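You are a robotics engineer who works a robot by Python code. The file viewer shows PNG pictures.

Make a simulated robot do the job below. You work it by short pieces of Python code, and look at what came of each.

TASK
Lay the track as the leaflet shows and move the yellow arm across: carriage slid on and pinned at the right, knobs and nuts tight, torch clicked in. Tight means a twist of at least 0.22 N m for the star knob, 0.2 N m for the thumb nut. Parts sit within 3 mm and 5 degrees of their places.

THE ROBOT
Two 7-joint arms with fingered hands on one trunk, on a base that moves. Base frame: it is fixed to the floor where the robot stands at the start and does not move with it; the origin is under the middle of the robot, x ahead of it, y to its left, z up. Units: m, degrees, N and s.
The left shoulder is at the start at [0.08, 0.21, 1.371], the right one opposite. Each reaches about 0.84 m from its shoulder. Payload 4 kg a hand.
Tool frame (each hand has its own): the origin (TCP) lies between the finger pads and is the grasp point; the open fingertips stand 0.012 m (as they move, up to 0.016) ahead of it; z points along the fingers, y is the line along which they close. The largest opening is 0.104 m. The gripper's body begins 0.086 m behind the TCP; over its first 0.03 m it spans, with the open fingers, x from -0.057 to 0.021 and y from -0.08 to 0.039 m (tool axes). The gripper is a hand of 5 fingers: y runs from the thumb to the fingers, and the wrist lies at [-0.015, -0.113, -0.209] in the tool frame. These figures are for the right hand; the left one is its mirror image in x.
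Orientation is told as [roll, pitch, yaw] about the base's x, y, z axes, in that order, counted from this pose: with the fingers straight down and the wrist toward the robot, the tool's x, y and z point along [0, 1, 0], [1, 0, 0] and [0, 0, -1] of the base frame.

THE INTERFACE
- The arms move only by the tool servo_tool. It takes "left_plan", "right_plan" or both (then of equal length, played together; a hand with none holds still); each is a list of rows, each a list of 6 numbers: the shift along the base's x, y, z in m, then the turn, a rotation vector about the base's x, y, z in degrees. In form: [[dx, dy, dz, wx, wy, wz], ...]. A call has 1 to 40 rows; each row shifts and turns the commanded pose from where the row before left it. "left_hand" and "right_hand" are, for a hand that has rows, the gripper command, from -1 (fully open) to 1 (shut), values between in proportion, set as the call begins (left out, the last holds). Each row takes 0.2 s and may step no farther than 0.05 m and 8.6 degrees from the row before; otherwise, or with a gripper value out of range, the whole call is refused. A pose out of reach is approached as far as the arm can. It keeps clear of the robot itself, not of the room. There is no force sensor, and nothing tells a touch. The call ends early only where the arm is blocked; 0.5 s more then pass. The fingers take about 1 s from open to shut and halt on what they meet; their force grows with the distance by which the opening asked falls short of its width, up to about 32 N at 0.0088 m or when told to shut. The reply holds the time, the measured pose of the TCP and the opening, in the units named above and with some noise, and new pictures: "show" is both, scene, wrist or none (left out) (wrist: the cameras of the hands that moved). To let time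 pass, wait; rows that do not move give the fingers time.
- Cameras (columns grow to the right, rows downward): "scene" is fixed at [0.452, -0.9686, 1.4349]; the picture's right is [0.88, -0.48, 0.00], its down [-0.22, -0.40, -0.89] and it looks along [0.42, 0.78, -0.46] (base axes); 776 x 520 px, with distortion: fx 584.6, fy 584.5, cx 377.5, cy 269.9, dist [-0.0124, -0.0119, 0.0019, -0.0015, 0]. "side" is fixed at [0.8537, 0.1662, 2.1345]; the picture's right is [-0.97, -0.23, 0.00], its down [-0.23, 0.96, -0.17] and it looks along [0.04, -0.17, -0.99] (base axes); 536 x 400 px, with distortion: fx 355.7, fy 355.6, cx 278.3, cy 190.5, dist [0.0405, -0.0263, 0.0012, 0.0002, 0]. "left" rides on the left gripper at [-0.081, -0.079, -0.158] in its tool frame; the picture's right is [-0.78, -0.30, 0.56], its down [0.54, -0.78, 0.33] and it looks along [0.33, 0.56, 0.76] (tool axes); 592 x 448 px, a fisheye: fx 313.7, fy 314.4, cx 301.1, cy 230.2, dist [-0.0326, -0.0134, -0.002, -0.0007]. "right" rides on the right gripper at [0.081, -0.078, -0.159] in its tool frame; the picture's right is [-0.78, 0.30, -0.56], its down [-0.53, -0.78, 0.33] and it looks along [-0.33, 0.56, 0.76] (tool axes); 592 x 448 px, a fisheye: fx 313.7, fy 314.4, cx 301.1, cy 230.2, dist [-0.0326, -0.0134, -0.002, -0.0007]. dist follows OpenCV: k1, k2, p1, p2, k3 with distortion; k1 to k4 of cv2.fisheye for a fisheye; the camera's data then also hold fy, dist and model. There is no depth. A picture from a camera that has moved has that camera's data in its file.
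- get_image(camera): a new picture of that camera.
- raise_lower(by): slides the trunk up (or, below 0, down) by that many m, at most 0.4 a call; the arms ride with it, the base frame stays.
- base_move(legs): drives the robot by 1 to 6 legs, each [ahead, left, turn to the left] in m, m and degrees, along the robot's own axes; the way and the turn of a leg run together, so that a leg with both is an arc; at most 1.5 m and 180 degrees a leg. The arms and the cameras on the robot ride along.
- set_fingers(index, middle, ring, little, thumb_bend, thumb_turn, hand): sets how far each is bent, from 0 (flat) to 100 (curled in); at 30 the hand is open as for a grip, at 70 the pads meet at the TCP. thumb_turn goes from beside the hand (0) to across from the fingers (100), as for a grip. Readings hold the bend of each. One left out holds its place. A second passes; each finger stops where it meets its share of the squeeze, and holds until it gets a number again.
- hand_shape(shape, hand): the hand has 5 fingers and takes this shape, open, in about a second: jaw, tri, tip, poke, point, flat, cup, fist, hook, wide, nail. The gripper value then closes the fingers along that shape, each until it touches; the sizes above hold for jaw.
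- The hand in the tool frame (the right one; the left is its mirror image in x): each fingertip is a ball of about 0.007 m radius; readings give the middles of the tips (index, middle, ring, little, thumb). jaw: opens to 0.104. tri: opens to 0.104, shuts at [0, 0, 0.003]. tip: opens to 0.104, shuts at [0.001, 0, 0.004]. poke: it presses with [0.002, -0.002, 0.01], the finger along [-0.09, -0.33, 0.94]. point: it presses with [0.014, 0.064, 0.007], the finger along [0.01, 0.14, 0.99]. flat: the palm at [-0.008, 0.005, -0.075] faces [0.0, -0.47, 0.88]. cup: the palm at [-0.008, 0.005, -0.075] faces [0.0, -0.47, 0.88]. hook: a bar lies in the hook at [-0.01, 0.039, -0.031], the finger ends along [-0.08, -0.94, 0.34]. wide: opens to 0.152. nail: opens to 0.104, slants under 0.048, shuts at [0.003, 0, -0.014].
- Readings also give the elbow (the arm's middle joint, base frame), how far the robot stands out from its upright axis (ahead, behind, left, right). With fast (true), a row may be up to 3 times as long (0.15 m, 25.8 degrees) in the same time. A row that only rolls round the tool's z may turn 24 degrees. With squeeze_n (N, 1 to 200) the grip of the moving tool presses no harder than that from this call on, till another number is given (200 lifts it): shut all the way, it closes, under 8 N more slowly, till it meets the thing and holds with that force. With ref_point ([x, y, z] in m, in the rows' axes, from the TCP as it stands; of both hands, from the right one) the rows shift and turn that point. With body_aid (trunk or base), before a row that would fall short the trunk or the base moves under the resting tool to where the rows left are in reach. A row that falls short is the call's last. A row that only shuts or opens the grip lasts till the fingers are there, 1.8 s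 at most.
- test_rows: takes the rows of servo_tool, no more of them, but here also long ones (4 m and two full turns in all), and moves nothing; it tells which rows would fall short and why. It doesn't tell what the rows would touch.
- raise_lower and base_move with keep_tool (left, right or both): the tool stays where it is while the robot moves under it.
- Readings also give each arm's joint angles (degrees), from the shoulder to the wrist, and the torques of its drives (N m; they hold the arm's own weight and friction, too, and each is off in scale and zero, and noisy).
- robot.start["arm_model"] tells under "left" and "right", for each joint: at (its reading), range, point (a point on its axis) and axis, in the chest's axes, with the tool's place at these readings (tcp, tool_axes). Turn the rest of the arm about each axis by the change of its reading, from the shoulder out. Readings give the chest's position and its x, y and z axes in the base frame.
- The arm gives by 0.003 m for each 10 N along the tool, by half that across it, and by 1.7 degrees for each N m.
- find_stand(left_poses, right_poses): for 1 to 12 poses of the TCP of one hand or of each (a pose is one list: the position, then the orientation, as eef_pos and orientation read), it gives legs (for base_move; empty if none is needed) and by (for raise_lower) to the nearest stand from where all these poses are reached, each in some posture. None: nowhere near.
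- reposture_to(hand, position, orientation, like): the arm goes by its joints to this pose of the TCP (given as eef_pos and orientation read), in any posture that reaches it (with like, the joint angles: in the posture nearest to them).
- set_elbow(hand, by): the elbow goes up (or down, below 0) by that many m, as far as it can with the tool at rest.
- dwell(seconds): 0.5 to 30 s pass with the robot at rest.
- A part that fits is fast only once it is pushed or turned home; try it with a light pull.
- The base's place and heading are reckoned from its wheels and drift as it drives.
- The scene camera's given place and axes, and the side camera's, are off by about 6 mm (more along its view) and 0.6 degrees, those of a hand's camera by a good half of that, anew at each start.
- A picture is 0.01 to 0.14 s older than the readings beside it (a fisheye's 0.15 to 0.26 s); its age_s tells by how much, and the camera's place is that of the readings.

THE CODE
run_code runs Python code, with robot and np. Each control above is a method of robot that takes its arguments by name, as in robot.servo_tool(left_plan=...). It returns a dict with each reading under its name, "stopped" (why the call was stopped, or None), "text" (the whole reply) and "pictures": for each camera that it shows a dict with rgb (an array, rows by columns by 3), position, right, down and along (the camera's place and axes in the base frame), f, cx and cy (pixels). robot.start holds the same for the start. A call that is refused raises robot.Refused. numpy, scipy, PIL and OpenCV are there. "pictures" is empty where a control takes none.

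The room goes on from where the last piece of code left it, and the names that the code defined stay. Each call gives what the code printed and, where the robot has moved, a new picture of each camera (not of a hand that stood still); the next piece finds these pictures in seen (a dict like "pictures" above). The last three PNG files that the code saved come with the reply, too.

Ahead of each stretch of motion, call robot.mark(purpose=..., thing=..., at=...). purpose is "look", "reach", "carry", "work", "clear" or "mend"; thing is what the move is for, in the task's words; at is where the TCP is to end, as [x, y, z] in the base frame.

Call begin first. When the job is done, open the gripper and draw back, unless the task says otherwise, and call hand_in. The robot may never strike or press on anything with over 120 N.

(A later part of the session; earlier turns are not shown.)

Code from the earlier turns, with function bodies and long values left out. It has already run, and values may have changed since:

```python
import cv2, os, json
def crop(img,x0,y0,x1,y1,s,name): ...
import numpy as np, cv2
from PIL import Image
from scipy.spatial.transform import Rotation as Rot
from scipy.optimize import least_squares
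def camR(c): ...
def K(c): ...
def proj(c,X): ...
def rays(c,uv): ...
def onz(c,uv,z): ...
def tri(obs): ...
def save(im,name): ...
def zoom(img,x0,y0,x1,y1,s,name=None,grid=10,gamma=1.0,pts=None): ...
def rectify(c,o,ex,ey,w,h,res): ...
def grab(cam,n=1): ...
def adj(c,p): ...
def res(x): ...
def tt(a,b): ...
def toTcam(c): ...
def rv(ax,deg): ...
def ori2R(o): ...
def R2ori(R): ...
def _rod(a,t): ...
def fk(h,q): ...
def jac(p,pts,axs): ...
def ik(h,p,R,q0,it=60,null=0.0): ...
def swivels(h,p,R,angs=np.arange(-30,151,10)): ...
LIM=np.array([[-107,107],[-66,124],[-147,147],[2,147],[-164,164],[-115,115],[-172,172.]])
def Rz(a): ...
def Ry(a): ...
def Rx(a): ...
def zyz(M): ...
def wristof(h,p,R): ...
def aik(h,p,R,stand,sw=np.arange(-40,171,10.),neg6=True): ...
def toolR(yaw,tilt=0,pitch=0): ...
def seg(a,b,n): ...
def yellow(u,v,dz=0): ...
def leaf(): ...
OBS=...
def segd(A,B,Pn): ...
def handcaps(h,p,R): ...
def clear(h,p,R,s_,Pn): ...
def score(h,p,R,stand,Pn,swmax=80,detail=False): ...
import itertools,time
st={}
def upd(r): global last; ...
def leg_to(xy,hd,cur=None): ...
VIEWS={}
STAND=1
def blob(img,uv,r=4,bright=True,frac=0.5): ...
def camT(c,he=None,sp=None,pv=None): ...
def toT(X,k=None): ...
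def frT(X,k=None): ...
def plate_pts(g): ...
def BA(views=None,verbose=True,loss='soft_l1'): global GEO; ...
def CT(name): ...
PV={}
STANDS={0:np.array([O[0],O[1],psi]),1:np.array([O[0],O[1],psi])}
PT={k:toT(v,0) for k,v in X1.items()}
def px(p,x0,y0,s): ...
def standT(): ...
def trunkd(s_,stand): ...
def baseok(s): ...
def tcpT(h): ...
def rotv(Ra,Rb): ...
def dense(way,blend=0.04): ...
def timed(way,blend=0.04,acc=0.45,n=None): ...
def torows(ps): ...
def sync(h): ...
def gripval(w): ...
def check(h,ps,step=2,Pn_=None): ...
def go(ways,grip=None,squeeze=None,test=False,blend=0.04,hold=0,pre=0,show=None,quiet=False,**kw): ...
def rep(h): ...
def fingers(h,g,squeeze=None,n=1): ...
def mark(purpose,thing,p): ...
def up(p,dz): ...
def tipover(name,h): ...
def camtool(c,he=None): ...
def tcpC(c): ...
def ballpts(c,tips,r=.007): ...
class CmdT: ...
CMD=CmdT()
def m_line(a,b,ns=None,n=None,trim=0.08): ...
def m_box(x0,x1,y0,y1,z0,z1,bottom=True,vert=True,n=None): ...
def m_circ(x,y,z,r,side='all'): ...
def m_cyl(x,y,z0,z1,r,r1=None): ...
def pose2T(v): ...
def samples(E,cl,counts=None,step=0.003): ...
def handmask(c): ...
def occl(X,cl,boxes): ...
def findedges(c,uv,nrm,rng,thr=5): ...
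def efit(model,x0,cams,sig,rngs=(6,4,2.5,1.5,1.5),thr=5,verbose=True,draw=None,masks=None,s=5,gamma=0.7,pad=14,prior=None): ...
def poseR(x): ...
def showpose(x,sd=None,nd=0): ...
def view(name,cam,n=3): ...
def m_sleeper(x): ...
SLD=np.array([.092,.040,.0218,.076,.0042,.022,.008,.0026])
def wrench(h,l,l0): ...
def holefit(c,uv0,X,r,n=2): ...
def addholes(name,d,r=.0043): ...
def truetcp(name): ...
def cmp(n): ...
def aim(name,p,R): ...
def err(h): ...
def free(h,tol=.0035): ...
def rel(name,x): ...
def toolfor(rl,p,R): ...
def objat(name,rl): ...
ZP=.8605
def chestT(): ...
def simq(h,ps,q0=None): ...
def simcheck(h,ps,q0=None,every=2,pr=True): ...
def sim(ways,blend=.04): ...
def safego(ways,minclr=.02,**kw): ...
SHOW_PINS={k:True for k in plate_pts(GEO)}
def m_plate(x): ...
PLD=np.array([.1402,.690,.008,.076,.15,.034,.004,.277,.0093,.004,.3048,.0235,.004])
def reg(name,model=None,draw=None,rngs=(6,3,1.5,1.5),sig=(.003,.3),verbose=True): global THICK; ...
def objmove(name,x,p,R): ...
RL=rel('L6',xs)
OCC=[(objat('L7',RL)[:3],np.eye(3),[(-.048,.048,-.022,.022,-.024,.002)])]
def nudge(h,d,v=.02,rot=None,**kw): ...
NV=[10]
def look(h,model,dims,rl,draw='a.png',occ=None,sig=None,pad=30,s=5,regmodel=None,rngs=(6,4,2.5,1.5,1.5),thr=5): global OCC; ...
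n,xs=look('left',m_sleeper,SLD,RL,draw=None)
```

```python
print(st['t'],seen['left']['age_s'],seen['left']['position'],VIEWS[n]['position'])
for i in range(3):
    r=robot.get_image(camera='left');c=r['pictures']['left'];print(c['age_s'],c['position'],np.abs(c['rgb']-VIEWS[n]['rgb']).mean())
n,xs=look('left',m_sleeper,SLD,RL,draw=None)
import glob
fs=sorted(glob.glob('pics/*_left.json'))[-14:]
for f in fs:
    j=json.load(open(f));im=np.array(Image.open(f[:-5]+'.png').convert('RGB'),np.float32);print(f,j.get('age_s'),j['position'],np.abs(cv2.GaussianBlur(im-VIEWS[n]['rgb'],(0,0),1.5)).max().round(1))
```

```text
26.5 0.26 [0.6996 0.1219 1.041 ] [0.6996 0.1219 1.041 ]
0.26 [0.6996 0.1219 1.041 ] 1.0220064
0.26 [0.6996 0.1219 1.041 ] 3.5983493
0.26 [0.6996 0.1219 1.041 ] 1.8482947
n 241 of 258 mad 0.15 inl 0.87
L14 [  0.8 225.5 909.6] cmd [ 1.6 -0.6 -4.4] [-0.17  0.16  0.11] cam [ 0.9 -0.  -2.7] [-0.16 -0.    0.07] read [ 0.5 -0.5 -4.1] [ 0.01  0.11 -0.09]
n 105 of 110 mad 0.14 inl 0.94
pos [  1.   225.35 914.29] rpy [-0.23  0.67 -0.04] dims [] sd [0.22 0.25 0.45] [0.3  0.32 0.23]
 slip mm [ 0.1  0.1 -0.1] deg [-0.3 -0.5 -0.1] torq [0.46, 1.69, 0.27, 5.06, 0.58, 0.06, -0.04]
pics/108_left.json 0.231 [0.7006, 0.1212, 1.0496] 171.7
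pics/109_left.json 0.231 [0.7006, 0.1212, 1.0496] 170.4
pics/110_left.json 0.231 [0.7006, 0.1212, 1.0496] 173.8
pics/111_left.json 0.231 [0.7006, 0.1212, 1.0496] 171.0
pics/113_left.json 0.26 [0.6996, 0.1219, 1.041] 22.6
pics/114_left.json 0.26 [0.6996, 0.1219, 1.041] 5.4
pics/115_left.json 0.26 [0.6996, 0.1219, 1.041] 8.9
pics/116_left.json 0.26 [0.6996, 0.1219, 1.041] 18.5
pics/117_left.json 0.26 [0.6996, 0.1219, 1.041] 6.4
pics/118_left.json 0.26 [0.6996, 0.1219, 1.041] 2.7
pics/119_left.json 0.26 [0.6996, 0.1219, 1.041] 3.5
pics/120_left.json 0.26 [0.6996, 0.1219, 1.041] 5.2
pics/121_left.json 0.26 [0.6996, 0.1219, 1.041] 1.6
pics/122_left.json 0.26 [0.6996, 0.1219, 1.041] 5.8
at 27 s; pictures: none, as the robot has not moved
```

```python
p,R=CMD['left']
go({'left':[([p[0]-.0006,p[1],.8755],R,.04)]},hold=3)
n,xs=look('left',m_sleeper,SLD,RL)
```

```text
left t 28.0 p [  1.8 225.  877.5] err mm [-0.1  0.1  2. ] deg [ 0.18 -0.25 -0.2 ] w 0.0328 elbow [-0.33  0.31  1.09] q [27.9, -16.4, 3.7, 101.9, 40.3, -80.1, -107.6] cz 1.3708
n 247 of 262 mad 0.18 inl 0.8
L15 [  0.1 225.4 878.2] cmd [ 1.8 -0.4 -2.7] [-0.23  0.33  0.03] cam [ 1.2 -1.9  0.1] [-0.13 -0.05 -0.07] read [ 1.7 -0.4 -0.7] [-0.05  0.08 -0.17]
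n 100 of 111 mad 0.12 inl 0.91
pos [  0.01 224.87 883.26] rpy [-0.29 -0.8   0.29] dims [] sd [0.21 0.26 0.4 ] [0.31 0.3  0.24]
 slip mm [ 0.   0.4 -0.5] deg [-0.3  0.8 -0.4] torq [0.33, 0.88, 0.05, 4.54, 0.39, 0.32, -0.09]
at 28 s; pictures: scene, left, side, a.png
```

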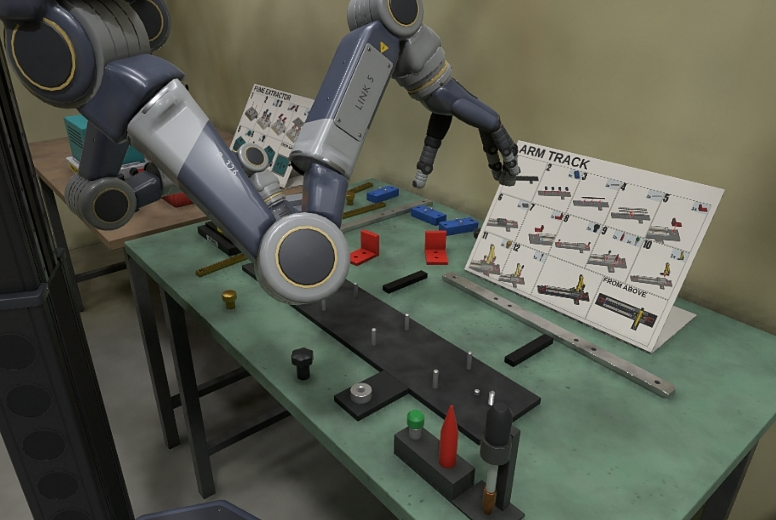

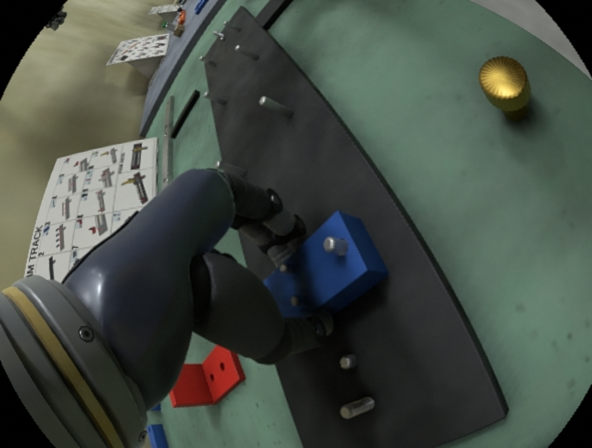

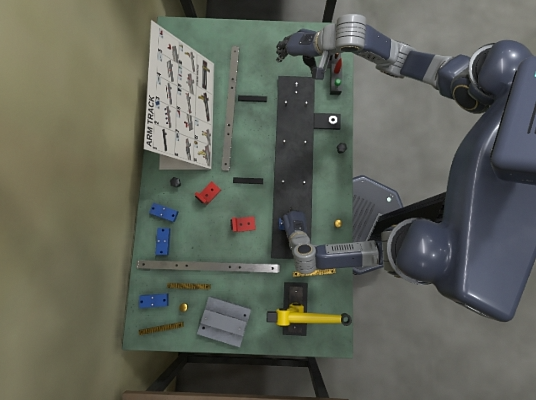

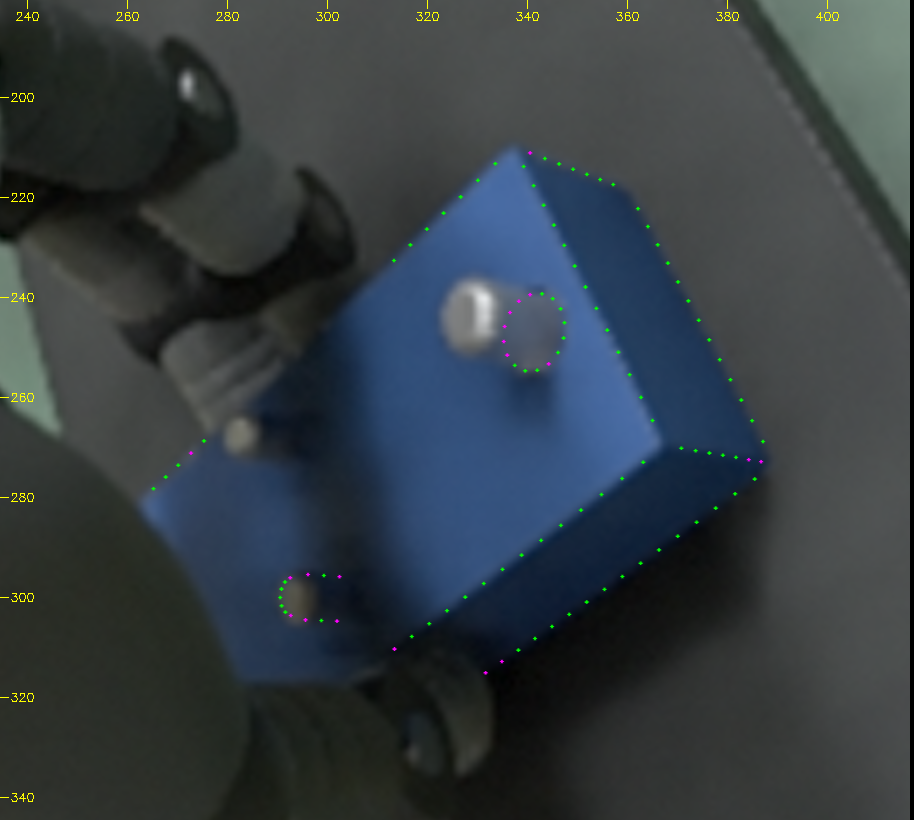

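```python
pl=r'''
def chest_of(s):
    Rb=Rz(np.radians(s[2]));return np.array([s[0],s[1],s[3]])+Rb@[.003,0,0],Rb@Ry(.0026)
def cold(X,s):
    Y=(np.atleast_2d(X)-[s[0],s[1],0])@Rz(np.radians(s[2]));q=np.abs(Y[:,:2]-[-.15,0])-[.10,.08]
    return np.linalg.norm(np.maximum(q,0),axis=1)
def simpath(h,s,q,poses,Pn_=None,step=.03):
    """poses: list of (p,R) in table frame, first is where q is. returns q_end, min clearance, min column clearance, min joint margin, max err, max d"""
    pc,Rc=chest_of(s);Pn_=np.vstack(list(OBS.values())) if Pn_ is None else Pn_;q=np.array(q,float);cl=1;cc=1;mg=999;er=0;q4=999;jm=0
    for a,b in zip(poses,poses[1:]):
        w=rotv(a[1],b[1]);n=int(np.ceil(max(np.linalg.norm(np.array(b[0])-a[0]),.25*np.linalg.norm(w),1e-6)/step))
        for t in np.arange(1,n+1)/n:
            p=np.array(a[0])+(np.array(b[0])-a[0])*t;R=Rot.from_rotvec(w*t).as_matrix()@a[1]
            q,e=ik(h,Rc.T@(p-pc),Rc.T@R,q,15);er=max(er,e);pts=fk(h,q)[2]@Rc.T+pc
            cl=min(cl,clear(h,p,R,dict(S=pts[1],E=pts[3][None],W=pts[5]),Pn_)[0])
            cc=min(cc,cold([pts[3],(pts[3]+pts[5])/2,pts[5]],s).min()-.055,cold(handcaps(h,p,R)[2][1],s)[0]-.025)
            m=np.minimum(q-LIM[:,0],LIM[:,1]-q);m[3]=147-q[3]
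            if m.min()<mg: mg=m.min();jm=m.argmin()+1
            q4=min(q4,q[3])
    return q,dict(clr=int(cl*1000),col=int(cc*1000),mg=int(mg),j=int(jm),q4=int(q4),err=round(er*1000,1))
def runplan(h,s,q,start,items,pr=True):
    cur=start;out=[]
    for name,poses in items:
        q,r=simpath(h,s,q,[cur]+poses);cur=poses[-1];out.append(r)
        if pr: print('  ',name,r,q.round())
    return q,cur,out
def inrobot(pose,s):
    pc,Rc=chest_of(s);return Rc.T@(pose[0]-pc),Rc.T@pose[1]
def fromrobot(pose,s):
    pc,Rc=chest_of(s);return pc+Rc@pose[0],Rc@pose[1]
def pp(u,v,z,R,lift=.09): return [(np.array([u,v,z+lift]),R),(np.array([u,v,z]),R),(np.array([u,v,z+lift]),R)]
'''
open('pl.py','w').write(pl);exec(pl)
OBS={'yellow':yellow(-0.0187,0.509,-.005),'leaf':leaf(),'torch':np.c_[seg([-.149,-.429,.88],[-.149,-.429,1.005],5),np.full(5,.02)],'spike':np.c_[seg([-.149,-.358,.88],[-.149,-.358,.967],4),np.full(4,.009)]}
for k in['blB1','blB2','blC1','blC2','blD1','blD2']: print(k,PT[k])
Tc=CT('T0')
RK={}
for n_,a,b in(('k1',(295.5,273.4),(332,270.7)),('k2',(206.8,286.3),(170,285)),('k3',(179.8,324.6),(142,331.7))):
    A,B=onz(Tc,a,.859),onz(Tc,b,.859);d=B-A if B[0]>A[0] else A-B;RK[n_]=((A+B)/2,np.degrees(np.arctan2(d[1],d[0])));print(n_,RK[n_],np.linalg.norm(d))
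SL={}
for k in 'BCD':
    A,B=PT['bl%s1'%k],PT['bl%s2'%k];SL[k]=((A+B)/2,np.degrees(np.arctan2(*(B-A)[1::-1])))
s1=standT();trav=(np.array([.08,.2,1.08]),toolR(-80,15))
q0,r=simpath('left',s1,st['left_joint angles'],[CMD['left'],(up(CMD['left'][0],.1),CMD['left'][1]),trav]);print(r,q0)
for s,tl in[((-.26,.24,-32,1.27),15),((-.26,.24,-32,1.30),20),((-.27,.26,-40,1.29),20),((-.25,.24,-25,1.29),20)]:
    print(s,tl,baseok(np.array(s)));it=[]
    for k,v in zip('BDC',(.075,-.075,-.225)):
        p,a=SL[k];it+=[(k,pp(p[0],p[1],.867,toolR(a-90,tl))),(v,pp(0,v,.877,toolR(-90,tl)))]
    for k,v,f,g in(('k2',.15,-90,-179),('k3',0,-90,-179)):
        p,a=RK[k];it+=[(k,pp(p[0]-.02,p[1],.862,toolR(a+f,5))),(v,pp(0,v,.894,toolR(g,5)))]
    runplan('left',s,q0,fromrobot(inrobot(trav,s1),s),it)
```

```text
blB1 [0.4236 0.2086 0.8726]
blB2 [0.4959 0.1861 0.8726]
blC1 [0.4537 0.2621 0.8726]
blC2 [0.4522 0.3377 0.8726]
blD1 [0.4269 0.4972 0.8726]
blD2 [0.502  0.5046 0.8726]
k1 (array([-0.0823,  0.3887,  0.859 ]), np.float64(6.317606518896053)) 0.12792136256109463
k2 (array([0.3507, 0.4497, 0.859 ]), np.float64(-0.13177164871615324)) 0.1271390710069405
k3 (array([0.4313, 0.5908, 0.859 ]), np.float64(11.90717562121989)) 0.12752023675335916
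{'clr': 100, 'col': 34, 'mg': 9, 'j': 6, 'q4': 105, 'err': np.float64(0.0)} [  24.049    10.8155   -1.1936  120.6574   34.7287 -105.3707  -65.7631]
(-0.26, 0.24, -32, 1.27) 15 True
   B {'clr': 5, 'col': 187, 'mg': 9, 'j': 6, 'q4': 26, 'err': np.float64(0.1)} [  27.   59.   -3.   40.   41.  -91. -102.]
   0.075 {'clr': -15, 'col': 108, 'mg': 16, 'j': 6, 'q4': 52, 'err': np.float64(0.1)} [-12.  -2. -33. 130.  -5. -89. -20.]
   D {'clr': 0, 'col': 89, 'mg': 2, 'j': 6, 'q4': 21, 'err': np.float64(0.1)} [  53.   61.   13.   36.   29.  -98. -113.]
   -0.075 {'clr': 0, 'col': 142, 'mg': 5, 'j': 6, 'q4': 47, 'err': np.float64(0.0)} [-31.  26. -25. 100.  -1. -86.  -6.]
   C {'clr': 4, 'col': 167, 'mg': 25, 'j': 6, 'q4': 66, 'err': np.float64(0.0)} [ 12.  39.   7.  75. -25. -80.   6.]
   -0.225 {'clr': 18, 'col': 202, 'mg': 26, 'j': 6, 'q4': 51, 'err': np.float64(0.0)} [-43.  50. -21.  60.   2. -71.  -1.]
   k2 {'clr': -49, 'col': 162, 'mg': 0, 'j': 6, 'q4': 62, 'err': np.float64(0.1)} [  65.   41.  -14.   72.   50. -115.  -94.]
   0.15 {'clr': -83, 'col': 284, 'mg': 0, 'j': 6, 'q4': 76, 'err': np.float64(0.0)} [  38.   42.  -72.  112.   86. -109.  -78.]
   k3 {'clr': -76, 'col': 302, 'mg': 0, 'j': 6, 'q4': 2, 'err': np.float64(1.1)} [  76.   71.  -51.   24.   84.  -92. -106.]
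   0 {'clr': -64, 'col': 316, 'mg': 7, 'j': 6, 'q4': 35, 'err': np.float64(0.1)} [  8.  58. -67.  82.  91. -94. -79.]
(-0.26, 0.24, -32, 1.3) 20 True
   B {'clr': 34, 'col': 183, 'mg': 10, 'j': 6, 'q4': 28, 'err': np.float64(0.0)} [  27.   53.   -2.   44.   42.  -86. -106.]
   0.075 {'clr': -37, 'col': 94, 'mg': 19, 'j': 4, 'q4': 55, 'err': np.float64(0.0)} [-10. -11. -37. 127. -14. -78. -23.]
   D {'clr': -16, 'col': 68, 'mg': 8, 'j': 6, 'q4': 23, 'err': np.float64(0.0)} [  51.   56.   20.   41.   25.  -94. -119.]
   -0.075 {'clr': 29, 'col': 114, 'mg': 11, 'j': 6, 'q4': 51, 'err': np.float64(0.0)} [-35.  21. -23.  98.  -9. -80.  -6.]
   C {'clr': 31, 'col': 149, 'mg': 32, 'j': 6, 'q4': 59, 'err': np.float64(0.0)} [  8.  37.   9.  71. -32. -75.   8.]
   -0.225 {'clr': 43, 'col': 185, 'mg': 31, 'j': 6, 'q4': 46, 'err': np.float64(0.0)} [-46.  47. -20.  58.  -6. -67.  -0.]
   k2 {'clr': -19, 'col': 137, 'mg': 0, 'j': 6, 'q4': 58, 'err': np.float64(0.0)} [  57.   38.   -1.   69.   40. -115. -101.]
   0.15 {'clr': -78, 'col': 263, 'mg': 0, 'j': 6, 'q4': 74, 'err': np.float64(0.0)} [  40.   36.  -75.  110.   79. -110.  -83.]
   k3 {'clr': -70, 'col': 280, 'mg': 0, 'j': 6, 'q4': 2, 'err': np.float64(5.9)} [  75.   70.  -49.   20.   82.  -90. -110.]
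   0 {'clr': -58, 'col': 298, 'mg': 8, 'j': 6, 'q4': 32, 'err': np.float64(0.0)} [  8.  54. -67.  80.  87. -93. -83.]
(-0.27, 0.26, -40, 1.29) 20 True
   B {'clr': 24, 'col': 181, 'mg': 10, 'j': 6, 'q4': 35, 'err': np.float64(0.0)} [  34.   52.    1.   48.   39.  -90. -106.]
   0.075 {'clr': -36, 'col': 95, 'mg': 16, 'j': 4, 'q4': 59, 'err': np.float64(0.0)} [ -6. -11. -35. 130. -15. -80. -21.]
   D {'clr': -13, 'col': 57, 'mg': 5, 'j': 6, 'q4': 28, 'err': np.float64(0.0)} [  58.   56.   23.   43.   23.  -97. -120.]
   -0.075 {'clr': 19, 'col': 110, 'mg': 8, 'j': 6, 'q4': 53, 'err': np.float64(0.0)} [-31.  21. -20. 100. -10. -82.  -7.]
   C {'clr': 21, 'col': 148, 'mg': 30, 'j': 6, 'q4': 64, 'err': np.float64(0.0)} [ 14.  37.  13.  74. -33. -76.   5.]
   -0.225 {'clr': 32, 'col': 187, 'mg': 30, 'j': 6, 'q4': 50, 'err': np.float64(0.0)} [-39.  46. -17.  61.  -8. -69.  -1.]
   k2 {'clr': -34, 'col': 135, 'mg': 0, 'j': 6, 'q4': 61, 'err': np.float64(0.0)} [  71.   39.   -9.   71.   46. -115.  -98.]
   0.15 {'clr': -79, 'col': 257, 'mg': 0, 'j': 6, 'q4': 76, 'err': np.float64(0.1)} [  49.   37.  -75.  112.   81. -110.  -81.]
   k3 {'clr': -73, 'col': 273, 'mg': 0, 'j': 6, 'q4': 2, 'err': np.float64(3.4)} [  85.   70.  -51.   23.   84.  -91. -108.]
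   0 {'clr': -63, 'col': 290, 'mg': 8, 'j': 6, 'q4': 34, 'err': np.float64(0.1)} [ 17.  55. -68.  83.  88. -93. -80.]
(-0.25, 0.24, -25, 1.29) 20 True
   B {'clr': 25, 'col': 184, 'mg': 11, 'j': 6, 'q4': 25, 'err': np.float64(0.1)} [  19.   56.   -5.   41.   44.  -84. -104.]
   0.075 {'clr': -32, 'col': 103, 'mg': 22, 'j': 4, 'q4': 52, 'err': np.float64(0.0)} [-18.  -3. -38. 125. -11. -82. -20.]
   D {'clr': -12, 'col': 88, 'mg': 11, 'j': 6, 'q4': 27, 'err': np.float64(0.0)} [  44.   55.   13.   42.   30.  -93. -115.]
   -0.075 {'clr': 5, 'col': 133, 'mg': 13, 'j': 6, 'q4': 52, 'err': np.float64(0.0)} [-39.  27. -27.  94.  -6. -80.  -5.]
   C {'clr': 26, 'col': 165, 'mg': 30, 'j': 6, 'q4': 56, 'err': np.float64(0.0)} [  3.  40.   3.  68. -30. -77.  12.]
   -0.225 {'clr': 41, 'col': 199, 'mg': 30, 'j': 6, 'q4': 39, 'err': np.float64(0.0)} [-52.  53. -23.  51.  -2. -65.   0.]
   k2 {'clr': -30, 'col': 154, 'mg': 0, 'j': 6, 'q4': 59, 'err': np.float64(0.0)} [  46.   39.    1.   71.   39. -115.  -98.]
   0.15 {'clr': -79, 'col': 277, 'mg': 0, 'j': 6, 'q4': 75, 'err': np.float64(0.1)} [  26.   39.  -70.  106.   81. -109.  -82.]
   k3 {'clr': -74, 'col': 292, 'mg': 0, 'j': 6, 'q4': 2, 'err': np.float64(1.9)} [  67.   68.  -47.   25.   80.  -90. -105.]
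   0 {'clr': -64, 'col': 311, 'mg': 8, 'j': 6, 'q4': 35, 'err': np.float64(0.0)} [ -3.  57. -65.  75.  88. -94. -84.]
at 28 s; pictures: none, as the robot has not moved
```

```python
def clear(h,p,R,s_,Pn):
    c=np.minimum(segd(s_['S'],s_['E'],Pn)-.055,segd(s_['E'],s_['W'],Pn)-.05)
    E=s_['E'];c=np.minimum(c,np.hypot(np.maximum(E[:,2]-.90,0),np.maximum(-.216-E[:,0],0))-.06)
    ch=min(segd(a,b,Pn)[0]-r for a,b,r in handcaps(h,p,R))
    return np.minimum(c,ch)
def q_at(h,s,pose,sw):
    a=aik(h,pose[0],pose[1],s,np.array([float(sw)]));return None if a is None else a['q'][0]
def summ(out): return dict(clr=min(r['clr'] for r in out),col=min(r['col'] for r in out),mg=min(r['mg'] for r in out),q4=min(r['q4'] for r in out),err=max(r['err'] for r in out))
t=time.time()
for s in[(-.26,.25,-35,1.33),(-.25,.25,-28,1.33),(-.27,.26,-45,1.33),(-.26,.25,-35,1.30)]:
  for tl in(20,25):
    for sw in(0,40,70):
        it=[]
        for k,v in zip('BDC',(.075,-.075,-.225)):
            p,a=SL[k];p=p-.008*np.array([np.cos(np.radians(a)),np.sin(np.radians(a)),0]);it+=[(k,pp(p[0],p[1],.867,toolR(a-90,tl),.07)),(v,pp(-.008,v,.877,toolR(-90,tl),.07))]
        st0=it[0][1][0];q=q_at('left',s,st0,sw)
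        if q is None: print(s,tl,'far');break
        q,cur,out=runplan('left',s,q,st0,it,False);print(s,tl,sw,summ(out),[r['clr'] for r in out])
print(time.time()-t)
```

```text
(-0.26, 0.25, -35, 1.33) 20 0 {'clr': 16, 'col': 33, 'mg': 15, 'q4': 23, 'err': np.float64(0.0)} [88, 17, 21, 16, 53, 56]
(-0.26, 0.25, -35, 1.33) 20 40 {'clr': -56, 'col': 160, 'mg': 0, 'q4': 23, 'err': np.float64(0.1)} [87, -56, -45, 111, 90, 56]
(-0.26, 0.25, -35, 1.33) 20 70 {'clr': -23, 'col': 165, 'mg': 0, 'q4': 23, 'err': np.float64(0.1)} [114, -23, -21, 111, 90, 56]
(-0.26, 0.25, -35, 1.33) 25 0 {'clr': 3, 'col': 13, 'mg': 18, 'q4': 31, 'err': np.float64(0.0)} [70, 28, 26, 3, 54, 53]
(-0.26, 0.25, -35, 1.33) 25 40 {'clr': -58, 'col': 156, 'mg': 0, 'q4': 31, 'err': np.float64(0.1)} [65, -58, -40, 99, 37, 53]
(-0.26, 0.25, -35, 1.33) 25 70 {'clr': -35, 'col': 156, 'mg': 0, 'q4': 31, 'err': np.float64(0.1)} [105, -35, -35, 100, 38, 53]
(-0.25, 0.25, -28, 1.33) 20 0 {'clr': -32, 'col': 63, 'mg': 18, 'q4': 23, 'err': np.float64(0.1)} [90, -32, -29, 5, 49, 56]
(-0.25, 0.25, -28, 1.33) 20 40 {'clr': -56, 'col': 146, 'mg': 0, 'q4': 23, 'err': np.float64(0.1)} [87, -56, -56, 8, -8, 24]
(-0.25, 0.25, -28, 1.33) 20 70 {'clr': -23, 'col': 155, 'mg': 0, 'q4': 23, 'err': np.float64(0.1)} [114, -23, -23, 111, 90, 56]
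(-0.25, 0.25, -28, 1.33) 25 0 {'clr': -26, 'col': 63, 'mg': 20, 'q4': 28, 'err': np.float64(0.1)} [71, -26, -24, -6, 51, 53]
(-0.25, 0.25, -28, 1.33) 25 40 {'clr': -61, 'col': 141, 'mg': 0, 'q4': 28, 'err': np.float64(0.1)} [65, -61, -57, 100, 66, 53]
(-0.25, 0.25, -28, 1.33) 25 70 {'clr': -37, 'col': 145, 'mg': 0, 'q4': 28, 'err': np.float64(0.1)} [101, -37, -36, 100, 67, 53]
(-0.27, 0.26, -45, 1.33) 20 0 {'clr': 31, 'col': -55, 'mg': 13, 'q4': 21, 'err': np.float64(0.1)} [86, 48, 42, 31, 60, 56]
(-0.27, 0.26, -45, 1.33) 20 40 {'clr': -40, 'col': 178, 'mg': 0, 'q4': 21, 'err': np.float64(0.1)} [87, -40, -5, 111, 88, 56]
(-0.27, 0.26, -45, 1.33) 20 70 {'clr': -22, 'col': 178, 'mg': 0, 'q4': 21, 'err': np.float64(0.1)} [114, -22, -5, 111, 88, 56]
(-0.27, 0.26, -45, 1.33) 25 0 {'clr': 22, 'col': -55, 'mg': 9, 'q4': 29, 'err': np.float64(0.0)} [68, 44, 41, 22, 59, 53]
(-0.27, 0.26, -45, 1.33) 25 40 {'clr': -36, 'col': 170, 'mg': 0, 'q4': 29, 'err': np.float64(0.1)} [67, -36, 8, 100, 79, 53]
(-0.27, 0.26, -45, 1.33) 25 70 {'clr': -30, 'col': 170, 'mg': 0, 'q4': 29, 'err': np.float64(0.1)} [113, -30, 8, 100, 79, 53]
(-0.26, 0.25, -35, 1.3) 20 0 {'clr': -3, 'col': 35, 'mg': 12, 'q4': 31, 'err': np.float64(0.0)} [75, -3, 0, 23, 40, 51]
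(-0.26, 0.25, -35, 1.3) 20 40 {'clr': -75, 'col': 155, 'mg': 0, 'q4': 31, 'err': np.float64(0.1)} [66, -67, -75, 20, -10, 21]
(-0.26, 0.25, -35, 1.3) 20 70 {'clr': -2, 'col': 165, 'mg': 0, 'q4': 31, 'err': np.float64(0.1)} [102, -1, -2, 111, 90, 56]
(-0.26, 0.25, -35, 1.3) 25 0 {'clr': 11, 'col': 34, 'mg': 14, 'q4': 38, 'err': np.float64(0.0)} [60, 12, 11, 17, 40, 51]
(-0.26, 0.25, -35, 1.3) 25 40 {'clr': -69, 'col': 149, 'mg': 0, 'q4': 38, 'err': np.float64(0.1)} [46, -69, -69, 100, 74, 53]
(-0.26, 0.25, -35, 1.3) 25 70 {'clr': -30, 'col': 156, 'mg': 0, 'q4': 38, 'err': np.float64(0.1)} [88, -30, -26, 100, 75, 53]
11.419397830963135
at 28 s; pictures: none, as the robot has not moved
```

```python
def dirv(a): return np.array([np.cos(np.radians(a)),np.sin(np.radians(a)),0])
for s in[(-.26,.25,-35,1.33),(-.255,.255,-30,1.32),(-.26,.25,-35,1.30)]:
  for tl in(20,):
    for sw in(-10,5):
        print(s,tl,sw);it=[]
        for k,v in(('D',-.225),('C',-.075)):
            p,a=SL[k];p=p-.008*dirv(a);R=toolR(a-90,tl);Rp=toolR(-90,tl)
            it+=[(k,pp(p[0],p[1],.867,R,.07)),(v,[(np.array([.25,.15,.96]),toolR(-70,tl)),(np.array([.1,v,.96]),Rp)]+pp(-.008,v,.877,Rp,.07)+[(np.array([.1,v,.96]),Rp),(np.array([.25,.15,.96]),toolR(-70,tl))])]
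        p,a=SL['B'];p=p-.008*dirv(a);it+=[('B',pp(p[0],p[1],.867,toolR(a-90,tl),.07))]
        st0=it[0][1][0];q=q_at('left',s,st0,sw)
        q,cur,out=runplan('left',s,q,st0,it)
for s in[(-.26,.25,-35,1.30),(-.24,.26,-22,1.30)]:
  for f in(-90,90):
    for k,v in(('k3',-.15),('k2',0)):
        p,a=RK[k];p=p-.03*dirv(a);R=toolR(a+f,5*np.sign(-f));Rp=toolR(0,5*np.sign(-f));it=[(k,pp(p[0],p[1],.862,R,.07)),(v,[(np.array([.25,.2,.96]),toolR(f/2,0)),(np.array([.1,v,.96]),Rp)]+pp(0,v,.894,Rp,.07))]
        st0=it[0][1][0];q=q_at('left',s,st0,0);print(s,f)
        if q is not None: runplan('left',s,q,st0,it)
```

```text
(-0.26, 0.25, -35, 1.33) 20 -10
   D {'clr': 20, 'col': 339, 'mg': 31, 'j': 6, 'q4': 23, 'err': np.float64(0.0)} [  67.   51.  -16.   40.   54.  -84. -116.]
   -0.225 {'clr': -21, 'col': 139, 'mg': 29, 'j': 6, 'q4': 40, 'err': np.float64(0.0)} [ 44.   5. -42. 108.  11. -71. -42.]
   C {'clr': 33, 'col': 148, 'mg': 40, 'j': 4, 'q4': 55, 'err': np.float64(0.0)} [ 33.  36. -30.  67. -17. -75.  26.]
   -0.075 {'clr': 33, 'col': 142, 'mg': 38, 'j': 4, 'q4': 73, 'err': np.float64(0.0)} [ 47.   5. -46. 108.  11. -71. -41.]
   B {'clr': 7, 'col': 172, 'mg': 41, 'j': 6, 'q4': 28, 'err': np.float64(0.1)} [  43.   51.  -37.   43.   67.  -73. -104.]
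(-0.26, 0.25, -35, 1.33) 20 5
   D {'clr': 24, 'col': 342, 'mg': 33, 'j': 1, 'q4': 23, 'err': np.float64(0.0)} [  73.   53.  -34.   40.   67.  -80. -113.]
   -0.225 {'clr': -41, 'col': 149, 'mg': 29, 'j': 1, 'q4': 40, 'err': np.float64(0.0)} [ 63.   8. -64. 108.  13. -71. -38.]
   C {'clr': 6, 'col': 166, 'mg': 39, 'j': 6, 'q4': 55, 'err': np.float64(0.0)} [ 41.  39. -45.  67. -10. -76.  32.]
   -0.075 {'clr': 6, 'col': 158, 'mg': 38, 'j': 4, 'q4': 73, 'err': np.float64(0.0)} [ 66.   9. -68. 108.  13. -70. -37.]
   B {'clr': -23, 'col': 202, 'mg': 40, 'j': 1, 'q4': 28, 'err': np.float64(0.1)} [  48.   55.  -53.   43.   80.  -68. -102.]
(-0.255, 0.255, -30, 1.32) 20 -10
   D {'clr': 6, 'col': 340, 'mg': 30, 'j': 6, 'q4': 28, 'err': np.float64(0.0)} [  59.   50.  -14.   42.   51.  -84. -113.]
   -0.225 {'clr': -36, 'col': 161, 'mg': 29, 'j': 6, 'q4': 33, 'err': np.float64(0.0)} [ 31.  10. -39. 106.  11. -73. -36.]
   C {'clr': 20, 'col': 172, 'mg': 39, 'j': 6, 'q4': 53, 'err': np.float64(0.0)} [ 23.  38. -26.  64. -19. -76.  26.]
   -0.075 {'clr': 18, 'col': 167, 'mg': 39, 'j': 6, 'q4': 70, 'err': np.float64(0.0)} [ 32.  10. -40. 106.  11. -73. -36.]
   B {'clr': 1, 'col': 191, 'mg': 41, 'j': 6, 'q4': 26, 'err': np.float64(0.0)} [  33.   53.  -32.   41.   64.  -74. -103.]
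(-0.255, 0.255, -30, 1.32) 20 5
   D {'clr': 12, 'col': 344, 'mg': 35, 'j': 6, 'q4': 28, 'err': np.float64(0.0)} [  66.   52.  -32.   42.   65.  -80. -110.]
   -0.225 {'clr': -56, 'col': 179, 'mg': 35, 'j': 6, 'q4': 33, 'err': np.float64(0.0)} [ 47.  14. -59. 106.  13. -72. -31.]
   C {'clr': -3, 'col': 196, 'mg': 38, 'j': 6, 'q4': 53, 'err': np.float64(0.0)} [ 30.  41. -40.  64. -11. -77.  32.]
   -0.075 {'clr': -3, 'col': 190, 'mg': 38, 'j': 6, 'q4': 70, 'err': np.float64(0.0)} [ 49.  15. -61. 106.  13. -72. -30.]
   B {'clr': -30, 'col': 221, 'mg': 45, 'j': 6, 'q4': 26, 'err': np.float64(0.1)} [  38.   56.  -48.   41.   77.  -69. -101.]
(-0.26, 0.25, -35, 1.3) 20 -10
   D {'clr': -3, 'col': 339, 'mg': 27, 'j': 6, 'q4': 31, 'err': np.float64(0.0)} [  68.   51.  -16.   44.   53.  -88. -112.]
   -0.225 {'clr': -37, 'col': 158, 'mg': 26, 'j': 6, 'q4': 46, 'err': np.float64(0.0)} [ 42.   9. -41. 112.  12. -77. -38.]
   C {'clr': 35, 'col': 168, 'mg': 36, 'j': 6, 'q4': 60, 'err': np.float64(0.0)} [ 33.  37. -29.  70. -16. -79.  24.]
   -0.075 {'clr': 35, 'col': 162, 'mg': 35, 'j': 4, 'q4': 76, 'err': np.float64(0.0)} [ 44.  10. -44. 112.  13. -77. -38.]
   B {'clr': 7, 'col': 189, 'mg': 37, 'j': 6, 'q4': 36, 'err': np.float64(0.1)} [  43.   52.  -35.   48.   65.  -77. -100.]
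(-0.26, 0.25, -35, 1.3) 20 5
   D {'clr': 0, 'col': 342, 'mg': 32, 'j': 6, 'q4': 31, 'err': np.float64(0.0)} [  74.   54.  -34.   44.   67.  -83. -109.]
   -0.225 {'clr': -63, 'col': 175, 'mg': 29, 'j': 1, 'q4': 46, 'err': np.float64(0.0)} [ 59.  13. -62. 112.  15. -76. -33.]
   C {'clr': 6, 'col': 191, 'mg': 34, 'j': 6, 'q4': 60, 'err': np.float64(0.0)} [ 40.  41. -43.  70.  -9. -80.  29.]
   -0.075 {'clr': 7, 'col': 185, 'mg': 35, 'j': 4, 'q4': 76, 'err': np.float64(0.0)} [ 61.  14. -64. 112.  15. -76. -32.]
   B {'clr': -27, 'col': 218, 'mg': 40, 'j': 4, 'q4': 36, 'err': np.float64(0.1)} [ 48.  56. -50.  48.  77. -72. -99.]
(-0.26, 0.25, -35, 1.3) -90
   k3 {'clr': 43, 'col': 365, 'mg': 21, 'j': 6, 'q4': 7, 'err': np.float64(0.1)} [  77.   62.  -28.   28.   61.  -94. -109.]
   -0.15 {'clr': -62, 'col': 166, 'mg': 8, 'j': 6, 'q4': 31, 'err': np.float64(0.1)} [ -45.   60.  -42.   42.    0. -107.   98.]
(-0.26, 0.25, -35, 1.3) -90
   k2 {'clr': -70, 'col': 265, 'mg': 11, 'j': 6, 'q4': 63, 'err': np.float64(0.0)} [  82.   38.  -36.   72.   61. -104.  -94.]
   0 {'clr': -66, 'col': 107, 'mg': 0, 'j': 6, 'q4': 79, 'err': np.float64(0.1)} [ -69.   28.   12.   88.  -47. -115.   71.]
(-0.26, 0.25, -35, 1.3) 90
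   k3 {'clr': -12, 'col': 310, 'mg': 15, 'j': 6, 'q4': 49, 'err': np.float64(0.0)} [  59.   44.  -26.   59.  -20. -100.   95.]
   -0.15 {'clr': -17, 'col': 196, 'mg': 0, 'j': 6, 'q4': 47, 'err': np.float64(0.1)} [ -49.   49.  -22.   56.  -21. -103.   96.]
(-0.26, 0.25, -35, 1.3) 90
   k2 {'clr': 15, 'col': 209, 'mg': 3, 'j': 6, 'q4': 80, 'err': np.float64(0.0)} [  51.   24.  -30.   90.  -28. -111.   93.]
   0 {'clr': 19, 'col': 143, 'mg': 0, 'j': 6, 'q4': 89, 'err': np.float64(0.1)} [ -47.   22.  -18.   97.  -34. -115.   85.]
(-0.24, 0.26, -22, 1.3) -90
   k3 {'clr': 31, 'col': 364, 'mg': 21, 'j': 6, 'q4': 21, 'err': np.float64(0.0)} [  60.   57.  -24.   36.   57.  -94. -102.]
   -0.15 {'clr': -72, 'col': 181, 'mg': 18, 'j': 6, 'q4': 2, 'err': np.float64(5.9)} [-67.  73. -37.  12.  -1. -92.  96.]
(-0.24, 0.26, -22, 1.3) -90
   k2 {'clr': -70, 'col': 269, 'mg': 11, 'j': 6, 'q4': 64, 'err': np.float64(0.0)} [  58.   35.  -28.   74.   55. -103.  -90.]
   0 {'clr': -73, 'col': 131, 'mg': 0, 'j': 6, 'q4': 68, 'err': np.float64(0.1)} [ -66.   36.   -8.   76.  -36. -115.   78.]
(-0.24, 0.26, -22, 1.3) 90
   k3 {'clr': -20, 'col': 312, 'mg': 13, 'j': 6, 'q4': 46, 'err': np.float64(0.0)} [  35.   44.  -16.   57.  -27. -101.   97.]
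   -0.15 {'clr': -26, 'col': 179, 'mg': 0, 'j': 6, 'q4': 24, 'err': np.float64(0.0)} [-64.  59. -20.  36. -20. -94.  97.]
(-0.24, 0.26, -22, 1.3) 90
   k2 {'clr': 13, 'col': 211, 'mg': 3, 'j': 6, 'q4': 75, 'err': np.float64(0.0)} [  15.   25.   -9.   84.  -36. -111.   93.]
   0 {'clr': 17, 'col': 155, 'mg': 0, 'j': 6, 'q4': 78, 'err': np.float64(0.0)} [ -53.   31.  -27.   86.  -26. -113.   89.]
at 28 s; pictures: none, as the robot has not moved
```

```python
trav=(np.array([.06,.2,.99]),toolR(-85,18))
q0,r=simpath('left',s1,st['left_joint angles'],[CMD['left'],(up(CMD['left'][0],.07),CMD['left'][1]),trav]);print(r,q0)
for s in[(-.26,.10,-35,1.33),(-.26,.15,-35,1.33),(-.25,.15,-28,1.33),(-.26,.15,-35,1.35),(-.27,.18,-42,1.35),(-.26,.20,-35,1.35)]:
  for tl in(20,25):
        it=[]
        for k,v in(('B',-.225),('C',-.075)):
            p,a=SL[k];p=p-.006*dirv(a);R=toolR(a-90,tl);Rp=toolR(-90,tl)
            it+=[(k,pp(p[0],p[1],.867,R,.08)),(v,pp(-.008,v,.877,Rp,.08))]
        q,cur,out=runplan('left',s,q0,fromrobot(inrobot(trav,s1),s),it,False);print(s,tl,summ(out),[(r['clr'],r['q4']) for r in out],q.round())
```

```text
{'clr': 108, 'col': 34, 'mg': 24, 'j': 6, 'q4': 105, 'err': np.float64(0.0)} [ 25.3437  -5.5906  -1.4959 115.1965  34.863  -88.0416 -84.5889]
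(-0.26, 0.1, -35, 1.33) 20 {'clr': 30, 'col': 62, 'mg': 15, 'q4': 23, 'err': np.float64(0.0)} [(65, 23), (30, 52), (61, 63), (69, 81)] [ -9. -17. -35. 122. -17. -67. -21.]
(-0.26, 0.1, -35, 1.33) 25 {'clr': 35, 'col': 60, 'mg': 17, 'q4': 30, 'err': np.float64(0.0)} [(67, 30), (35, 56), (58, 61), (69, 81)] [ -8. -19. -40. 121. -25. -64. -20.]
(-0.26, 0.15, -35, 1.33) 20 {'clr': 30, 'col': 90, 'mg': 18, 'q4': 28, 'err': np.float64(0.0)} [(69, 28), (30, 53), (61, 62), (69, 80)] [-20.  -3. -31. 114. -16. -72. -11.]
(-0.26, 0.15, -35, 1.33) 25 {'clr': 35, 'col': 90, 'mg': 20, 'q4': 34, 'err': np.float64(0.0)} [(69, 34), (35, 58), (58, 60), (69, 79)] [-21.  -4. -35. 113. -23. -71.  -9.]
(-0.25, 0.15, -28, 1.33) 20 {'clr': 30, 'col': 106, 'mg': 21, 'q4': 25, 'err': np.float64(0.1)} [(69, 25), (30, 51), (61, 59), (69, 78)] [-27.   2. -32. 110. -14. -73. -10.]
(-0.25, 0.15, -28, 1.33) 25 {'clr': 35, 'col': 107, 'mg': 22, 'q4': 32, 'err': np.float64(0.0)} [(69, 32), (35, 56), (58, 57), (69, 76)] [-28.   1. -35. 109. -21. -72.  -8.]
(-0.26, 0.15, -35, 1.35) 20 {'clr': 30, 'col': 87, 'mg': 20, 'q4': 21, 'err': np.float64(0.0)} [(85, 21), (30, 51), (61, 58), (86, 78)] [-20.  -5. -31. 111. -16. -68. -11.]
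(-0.26, 0.15, -35, 1.35) 25 {'clr': 35, 'col': 87, 'mg': 21, 'q4': 29, 'err': np.float64(0.0)} [(87, 29), (35, 55), (58, 56), (82, 77)] [-20.  -6. -35. 110. -24. -67.  -9.]
(-0.27, 0.18, -42, 1.35) 20 {'clr': 30, 'col': 84, 'mg': 18, 'q4': 24, 'err': np.float64(0.0)} [(79, 24), (30, 52), (61, 59), (80, 79)] [-18.  -4. -28. 110. -17. -68.  -9.]
(-0.27, 0.18, -42, 1.35) 25 {'clr': 35, 'col': 85, 'mg': 20, 'q4': 31, 'err': np.float64(0.0)} [(81, 31), (35, 57), (58, 57), (76, 77)] [-18.  -4. -31. 109. -24. -68.  -7.]
(-0.26, 0.2, -35, 1.35) 20 {'clr': 30, 'col': 110, 'mg': 22, 'q4': 23, 'err': np.float64(0.0)} [(89, 23), (30, 51), (61, 56), (68, 75)] [-28.   6. -27. 102. -15. -70.  -5.]
(-0.26, 0.2, -35, 1.35) 25 {'clr': 35, 'col': 109, 'mg': 24, 'q4': 30, 'err': np.float64(0.0)} [(89, 30), (35, 53), (58, 53), (66, 74)] [-29.   6. -30. 101. -21. -70.  -3.]
at 28 s; pictures: none, as the robot has not moved
```

```python
SHOW_PINS['P1n']=SHOW_PINS['P1f']=False
p,R=CMD['left'];pr,Rr=CMD['right'];Rb=Rz(np.radians(s1[2]))
trav=(np.array([.06,.2,.99]),toolR(-88,20))
mark('clear','blue sleeper',trav[0])
go({'left':[(up(p,.002),R,.02)]},grip={'left':gripval(.062)},squeeze=200,hold=1,quiet=True)
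safego({'left':[(up(p,.07),R,.15),trav],'right':[(pr+Rb@[-.03,-.17,0],Rr)]})
def drive(s,purpose,thing,at,keep=None):
    global STAND
    mark(purpose,thing,at)
    x0,y0,h0=st['robot x, y, heading'];loc={}
    for h in CMD.b: loc[h]=(Rz(-np.radians(h0))@(CMD.b[h][0]-[x0,y0,0]),Rz(-np.radians(h0))@CMD.b[h][1]);
    off={h:Rz(-np.radians(h0))@(CMD.b[h][0]-np.array(st[h+'_eef_pos'])) for h in CMD.b};dR={h:ori2R(st[h+'_orientation']).T@CMD.b[h][1] for h in CMD.b}
    legs=[];cur=[x0,y0,h0]
    for w in (s if np.ndim(s)==2 else [s]):
        xy=frT([w[0],w[1],0])[:2];hd=w[2]+np.degrees(STANDS[STAND][2]);legs.append(leg_to(xy,hd,cur));cur=[xy[0],xy[1],hd]
    r=upd(robot.base_move(legs=legs,**({'keep_tool':keep} if keep else {})))
    STANDS[STAND+1]=STANDS[STAND].copy();STAND+=1
    h1=st['robot x, y, heading'][2]
    for h in CMD.b: CMD.b[h]=(np.array(st[h+'_eef_pos'])+Rz(np.radians(h1))@off[h],ori2R(st[h+'_orientation'])@dR[h])
    print('legs',np.round(legs,3),'stand',standT().round(3),'t',st['t']);return r
def trunk(z,keep=None):
    z0=st['chest position'][2];r=upd(robot.raise_lower(by=float(z-z0),**({'keep_tool':keep} if keep else {})))
    for h in CMD.b:
        if keep not in(h,'both'): CMD.b[h]=(up(CMD.b[h][0],z-z0),CMD.b[h][1])
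    print('chest',st['chest position'],[err(h) for h in CMD.b])
drive((-.26,.17,-35),'reach','blue sleeper',SL['B'][0])
trunk(1.34)
print(last['text'])
```

```text
sim: min clr 0.106 at row 0 elbow [-0.33  0.31  1.09] | min margin 25 at 3 [ 27. -10.   1. 114.  38. -90. -93.] | max err 0.0001 | end [ 25.  -5.  -1. 115.  36. -88. -89.] [-0.28  0.31  1.07]
 sim: min clr 0.199 at row 0 elbow [-0.29 -0.25  1.16] | min margin 9 at 0 [  28.   49.  -41.  107.   24. -106.   27.] | max err 0.0001 | end [  50.   46.  -33.  107.   35. -105.    4.] [-0.37 -0.27  1.15]
left t 31.5 p [ 59.6 201.2 990.6] err mm [-0.4  1.2  0.6] deg [-0.1  -0.    0.15] w 0.0636 elbow [-0.28  0.31  1.07] q [24.7, -5.8, 0.4, 115.2, 36.5, -88.5, -89.0] cz 1.3695
right t 31.5 p [ -89.1 -346.5 1185.2] err mm [-1.4  1.4  0.7] deg [ 0.04  0.09 -0.  ] w 0.1033 elbow [-0.37 -0.27  1.15] q [50.4, 45.6, -32.3, 108.0, 35.1, -105.4, 3.7] cz 1.3695
legs [[  0.103   0.077 -10.249]] stand [ -0.263   0.171 -35.151   1.371] t 33.4
chest [0.5787, -0.0415, 1.3392] [array([-0.0007,  0.0026,  0.0011]), array([-0.0022,  0.0016,  0.0016])]
t: 34.4
left_eef_pos: [1.0264, 0.0097, 0.9588]
left_orientation: [20.0, 0.0, -87.5]
left_width: 0.0636
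left_shape: tri
left_bend: [46.0, 46.0, 95.0, 96.0, 45.0, 100.0]
left_fingertips: [[-0.0091, 0.0375, 0.0038], [0.008, 0.0379, 0.0038], [0.0255, -0.0071, -0.0559], [0.0365, -0.0079, -0.0621], [-0.0005, -0.0397, 0.0029]]
left_joint angles: [24.3, -5.8, 1.0, 115.3, 36.6, -88.7, -89.0]
left_joint torques: [0.15, 3.01, -0.12, 4.53, 0.72, 0.64, -0.09]
left_elbow: [0.6867, 0.1191, 1.0415]
right_eef_pos: [0.8822, -0.5412, 1.1545]
right_orientation: [0.1, 0.1, -24.4]
right_width: 0.1033
right_shape: jaw
right_bend: [30.0, 30.0, 30.0, 30.0, 30.0, 97.0]
right_fingertips: [[0.0061, 0.0579, 0.0031], [-0.011, 0.0591, 0.0039], [-0.0278, 0.0594, 0.0001], [-0.043, 0.0576, -0.019], [-0.0003, -0.0591, 0.0018]]
right_joint angles: [50.4, 45.8, -32.4, 107.9, 35.2, -105.4, 3.8]
right_joint torques: [-0.43, 11.52, 1.86, 2.4, -0.25, 0.99, -0.03]
right_elbow: [0.6033, -0.4646, 1.1166]
trunk travel left (down, up): [-0.715, 0.125]
robot x, y, heading: [0.5774, -0.0388, -24.5]
stands out: [0.562, 0.27, 0.364, 0.439]
chest position: [0.5787, -0.0415, 1.3392]
chest axes: [[0.9102, -0.4142, -0.0017], [0.4142, 0.9102, 0.0005], [0.0014, -0.0011, 1.0]]
at 34 s; pictures: scene, right, left, side
```

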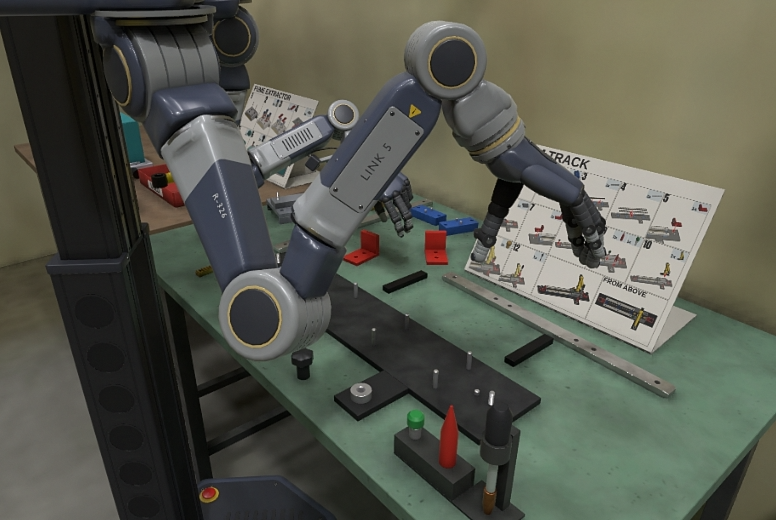

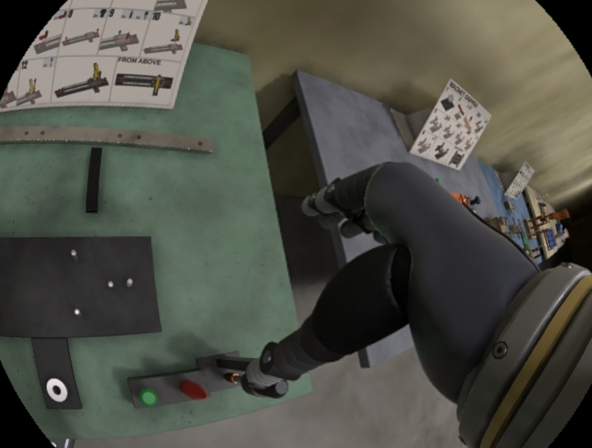

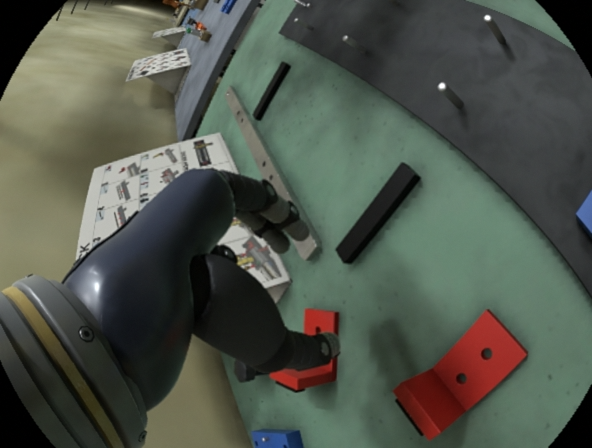

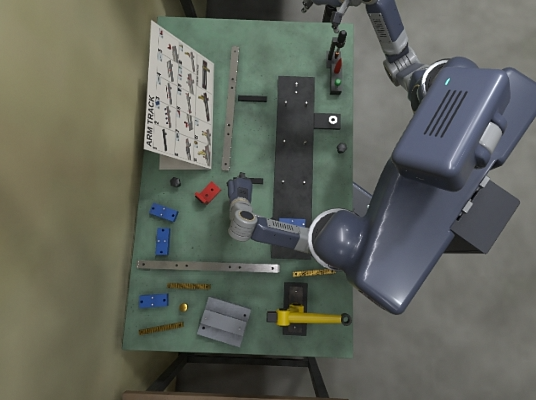

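```python
def nv(h,n=3):
    NV[0]+=1;k='%s%d'%(h[0].upper(),NV[0]);view(k,h,n);return k
def restand(names):
    """shift the present stand so that the registered pictures need least correction"""
    true={n:CT(n) for n in VIEWS if VIEWS[n]['stand']==STAND and (n in PV or n in names)}
    def r(sp):
        o=[]
        for n in names:
            a=camT(VIEWS[n],sp=sp);b=true[n]
            o+=list((a['position']-b['position'])[:2]/.001)+[rotv(camR(b).T,camR(a).T)[2]/np.radians(.15)]
            ta=a['position']+a['along']*.2;tb=b['position']+b['along']*.2;o+=list((ta-tb)[:2]/.001)
        return o
    old=STANDS[STAND].copy();STANDS[STAND]=least_squares(r,old,x_scale=.001).x
    for n,b in true.items():
        a=camT(VIEWS[n]);PV[n]=np.r_[b['position']-a['position'],rotv(camR(a).T,camR(b).T)]
    print('stand shift',((STANDS[STAND]-old)*[1000,1000,57.3]).round(2),standT().round(3))
OCC=[(np.array([0,.225,.8825]),np.eye(3),[(-.048,.048,-.022,.022,-.024,.002)])]
a,b=nv('left'),nv('right')
reg(a,rngs=(12,8,4,2,1.5),sig=(.006,.5));reg(b,rngs=(12,8,4,2,1.5),sig=(.006,.5),draw='a.png')
restand([a,b]);cmp(a);cmp(b)
TL=22
def grasp_sleeper(x,tl=None,off=-.006):
    a=np.degrees(x[5]);R=toolR(a-90,TL if tl is None else tl)
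    return np.r_[x[:2],x[2]-.0047]+off*dirv(a)-R[:,2]*[1,1,0]*.004,R
xB=np.r_[SL['B'][0],0,0,np.radians(SL['B'][1])];pg,Rg=grasp_sleeper(xB)
mark('reach','blue sleeper',pg)
safego({'left':[(up(pg,.085)+[-.06,0,0],Rg),(up(pg,.04),Rg,.1)]},grip={'left':gripval(.066)},hold=2)
n=nv('left')
x,sd=efit(m_sleeper,np.r_[xB,SLD],[CT(n)],[.004]*3+[0,0,.03]+[0]*8,rngs=(8,5,3,1.5,1.5),draw='b.png',s=5);showpose(x[:6],sd)
```

```text
n 177 of 191 mad 0.15 inl 0.93
L16 [184.7 135.4 960.3] cmd [ 2.6 -2.3 -2.6] [-0.23  0.37 -0.13] cam [ 3.1 -1.1 -0.6] [-0.22  0.18  0.13] read [ 2.   0.3 -1.5] [-0.25  0.27  0.12]
n 68 of 68 mad 0.11 inl 1.0
R17 [ -56.8 -378.1 1155.3] cmd [ 2.1 -2.6 -2.4] [ 0.02  0.12 -0.03] cam [1.  0.3 0.2] [ 0.06 -0.02  0.03] read [-0.1 -1.  -0.8] [ 0.04 -0.02 -0.03]
stand shift [ 2.23  0.07 -0.09] [ -0.266   0.171 -35.065   1.339]
L16 [184.7 135.4 960.3] cmd [ 0.2 -1.7 -2.6] [-0.23  0.37 -0.05] cam [ 0.7 -0.4 -0.6] [-0.22  0.18  0.21] read [-0.4  0.9 -1.5] [-0.25  0.27  0.2 ]
R17 [ -56.8 -378.1 1155.3] cmd [ 0.4 -2.4 -2.4] [0.02 0.12 0.05] cam [-0.6  0.5  0.2] [ 0.06 -0.02  0.12] read [-1.7 -0.7 -0.8] [ 0.04 -0.02  0.05]
 sim: min clr 0.079 at row 1 elbow [-0.09  0.3   1.04] | min margin 19 at 4 [  32.   22.    6.   83.   39.  -96. -106.] | max err 0.0001 | end [  37.   47.    6.   36.   38.  -82. -125.] [0.13 0.3  1.12]
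left t 38.2 p [451.5 201.4 910. ] err mm [-1.1  1.8  2.1] deg [0.03 0.1  0.08] w 0.0668 elbow [0.12 0.3  1.12] q [36.8, 46.4, 6.0, 38.7, 38.1, -83.7, -124.7] cz 1.3396
n 182 of 196 mad 0.18 inl 0.93
pos [458.55 196.05 871.86] rpy [  0.     0.   -16.96] dims [] sd [0.16 0.19 0.26] [0.   0.   0.11]
at 38 s; pictures: scene, left, side, a.png, b.png
```

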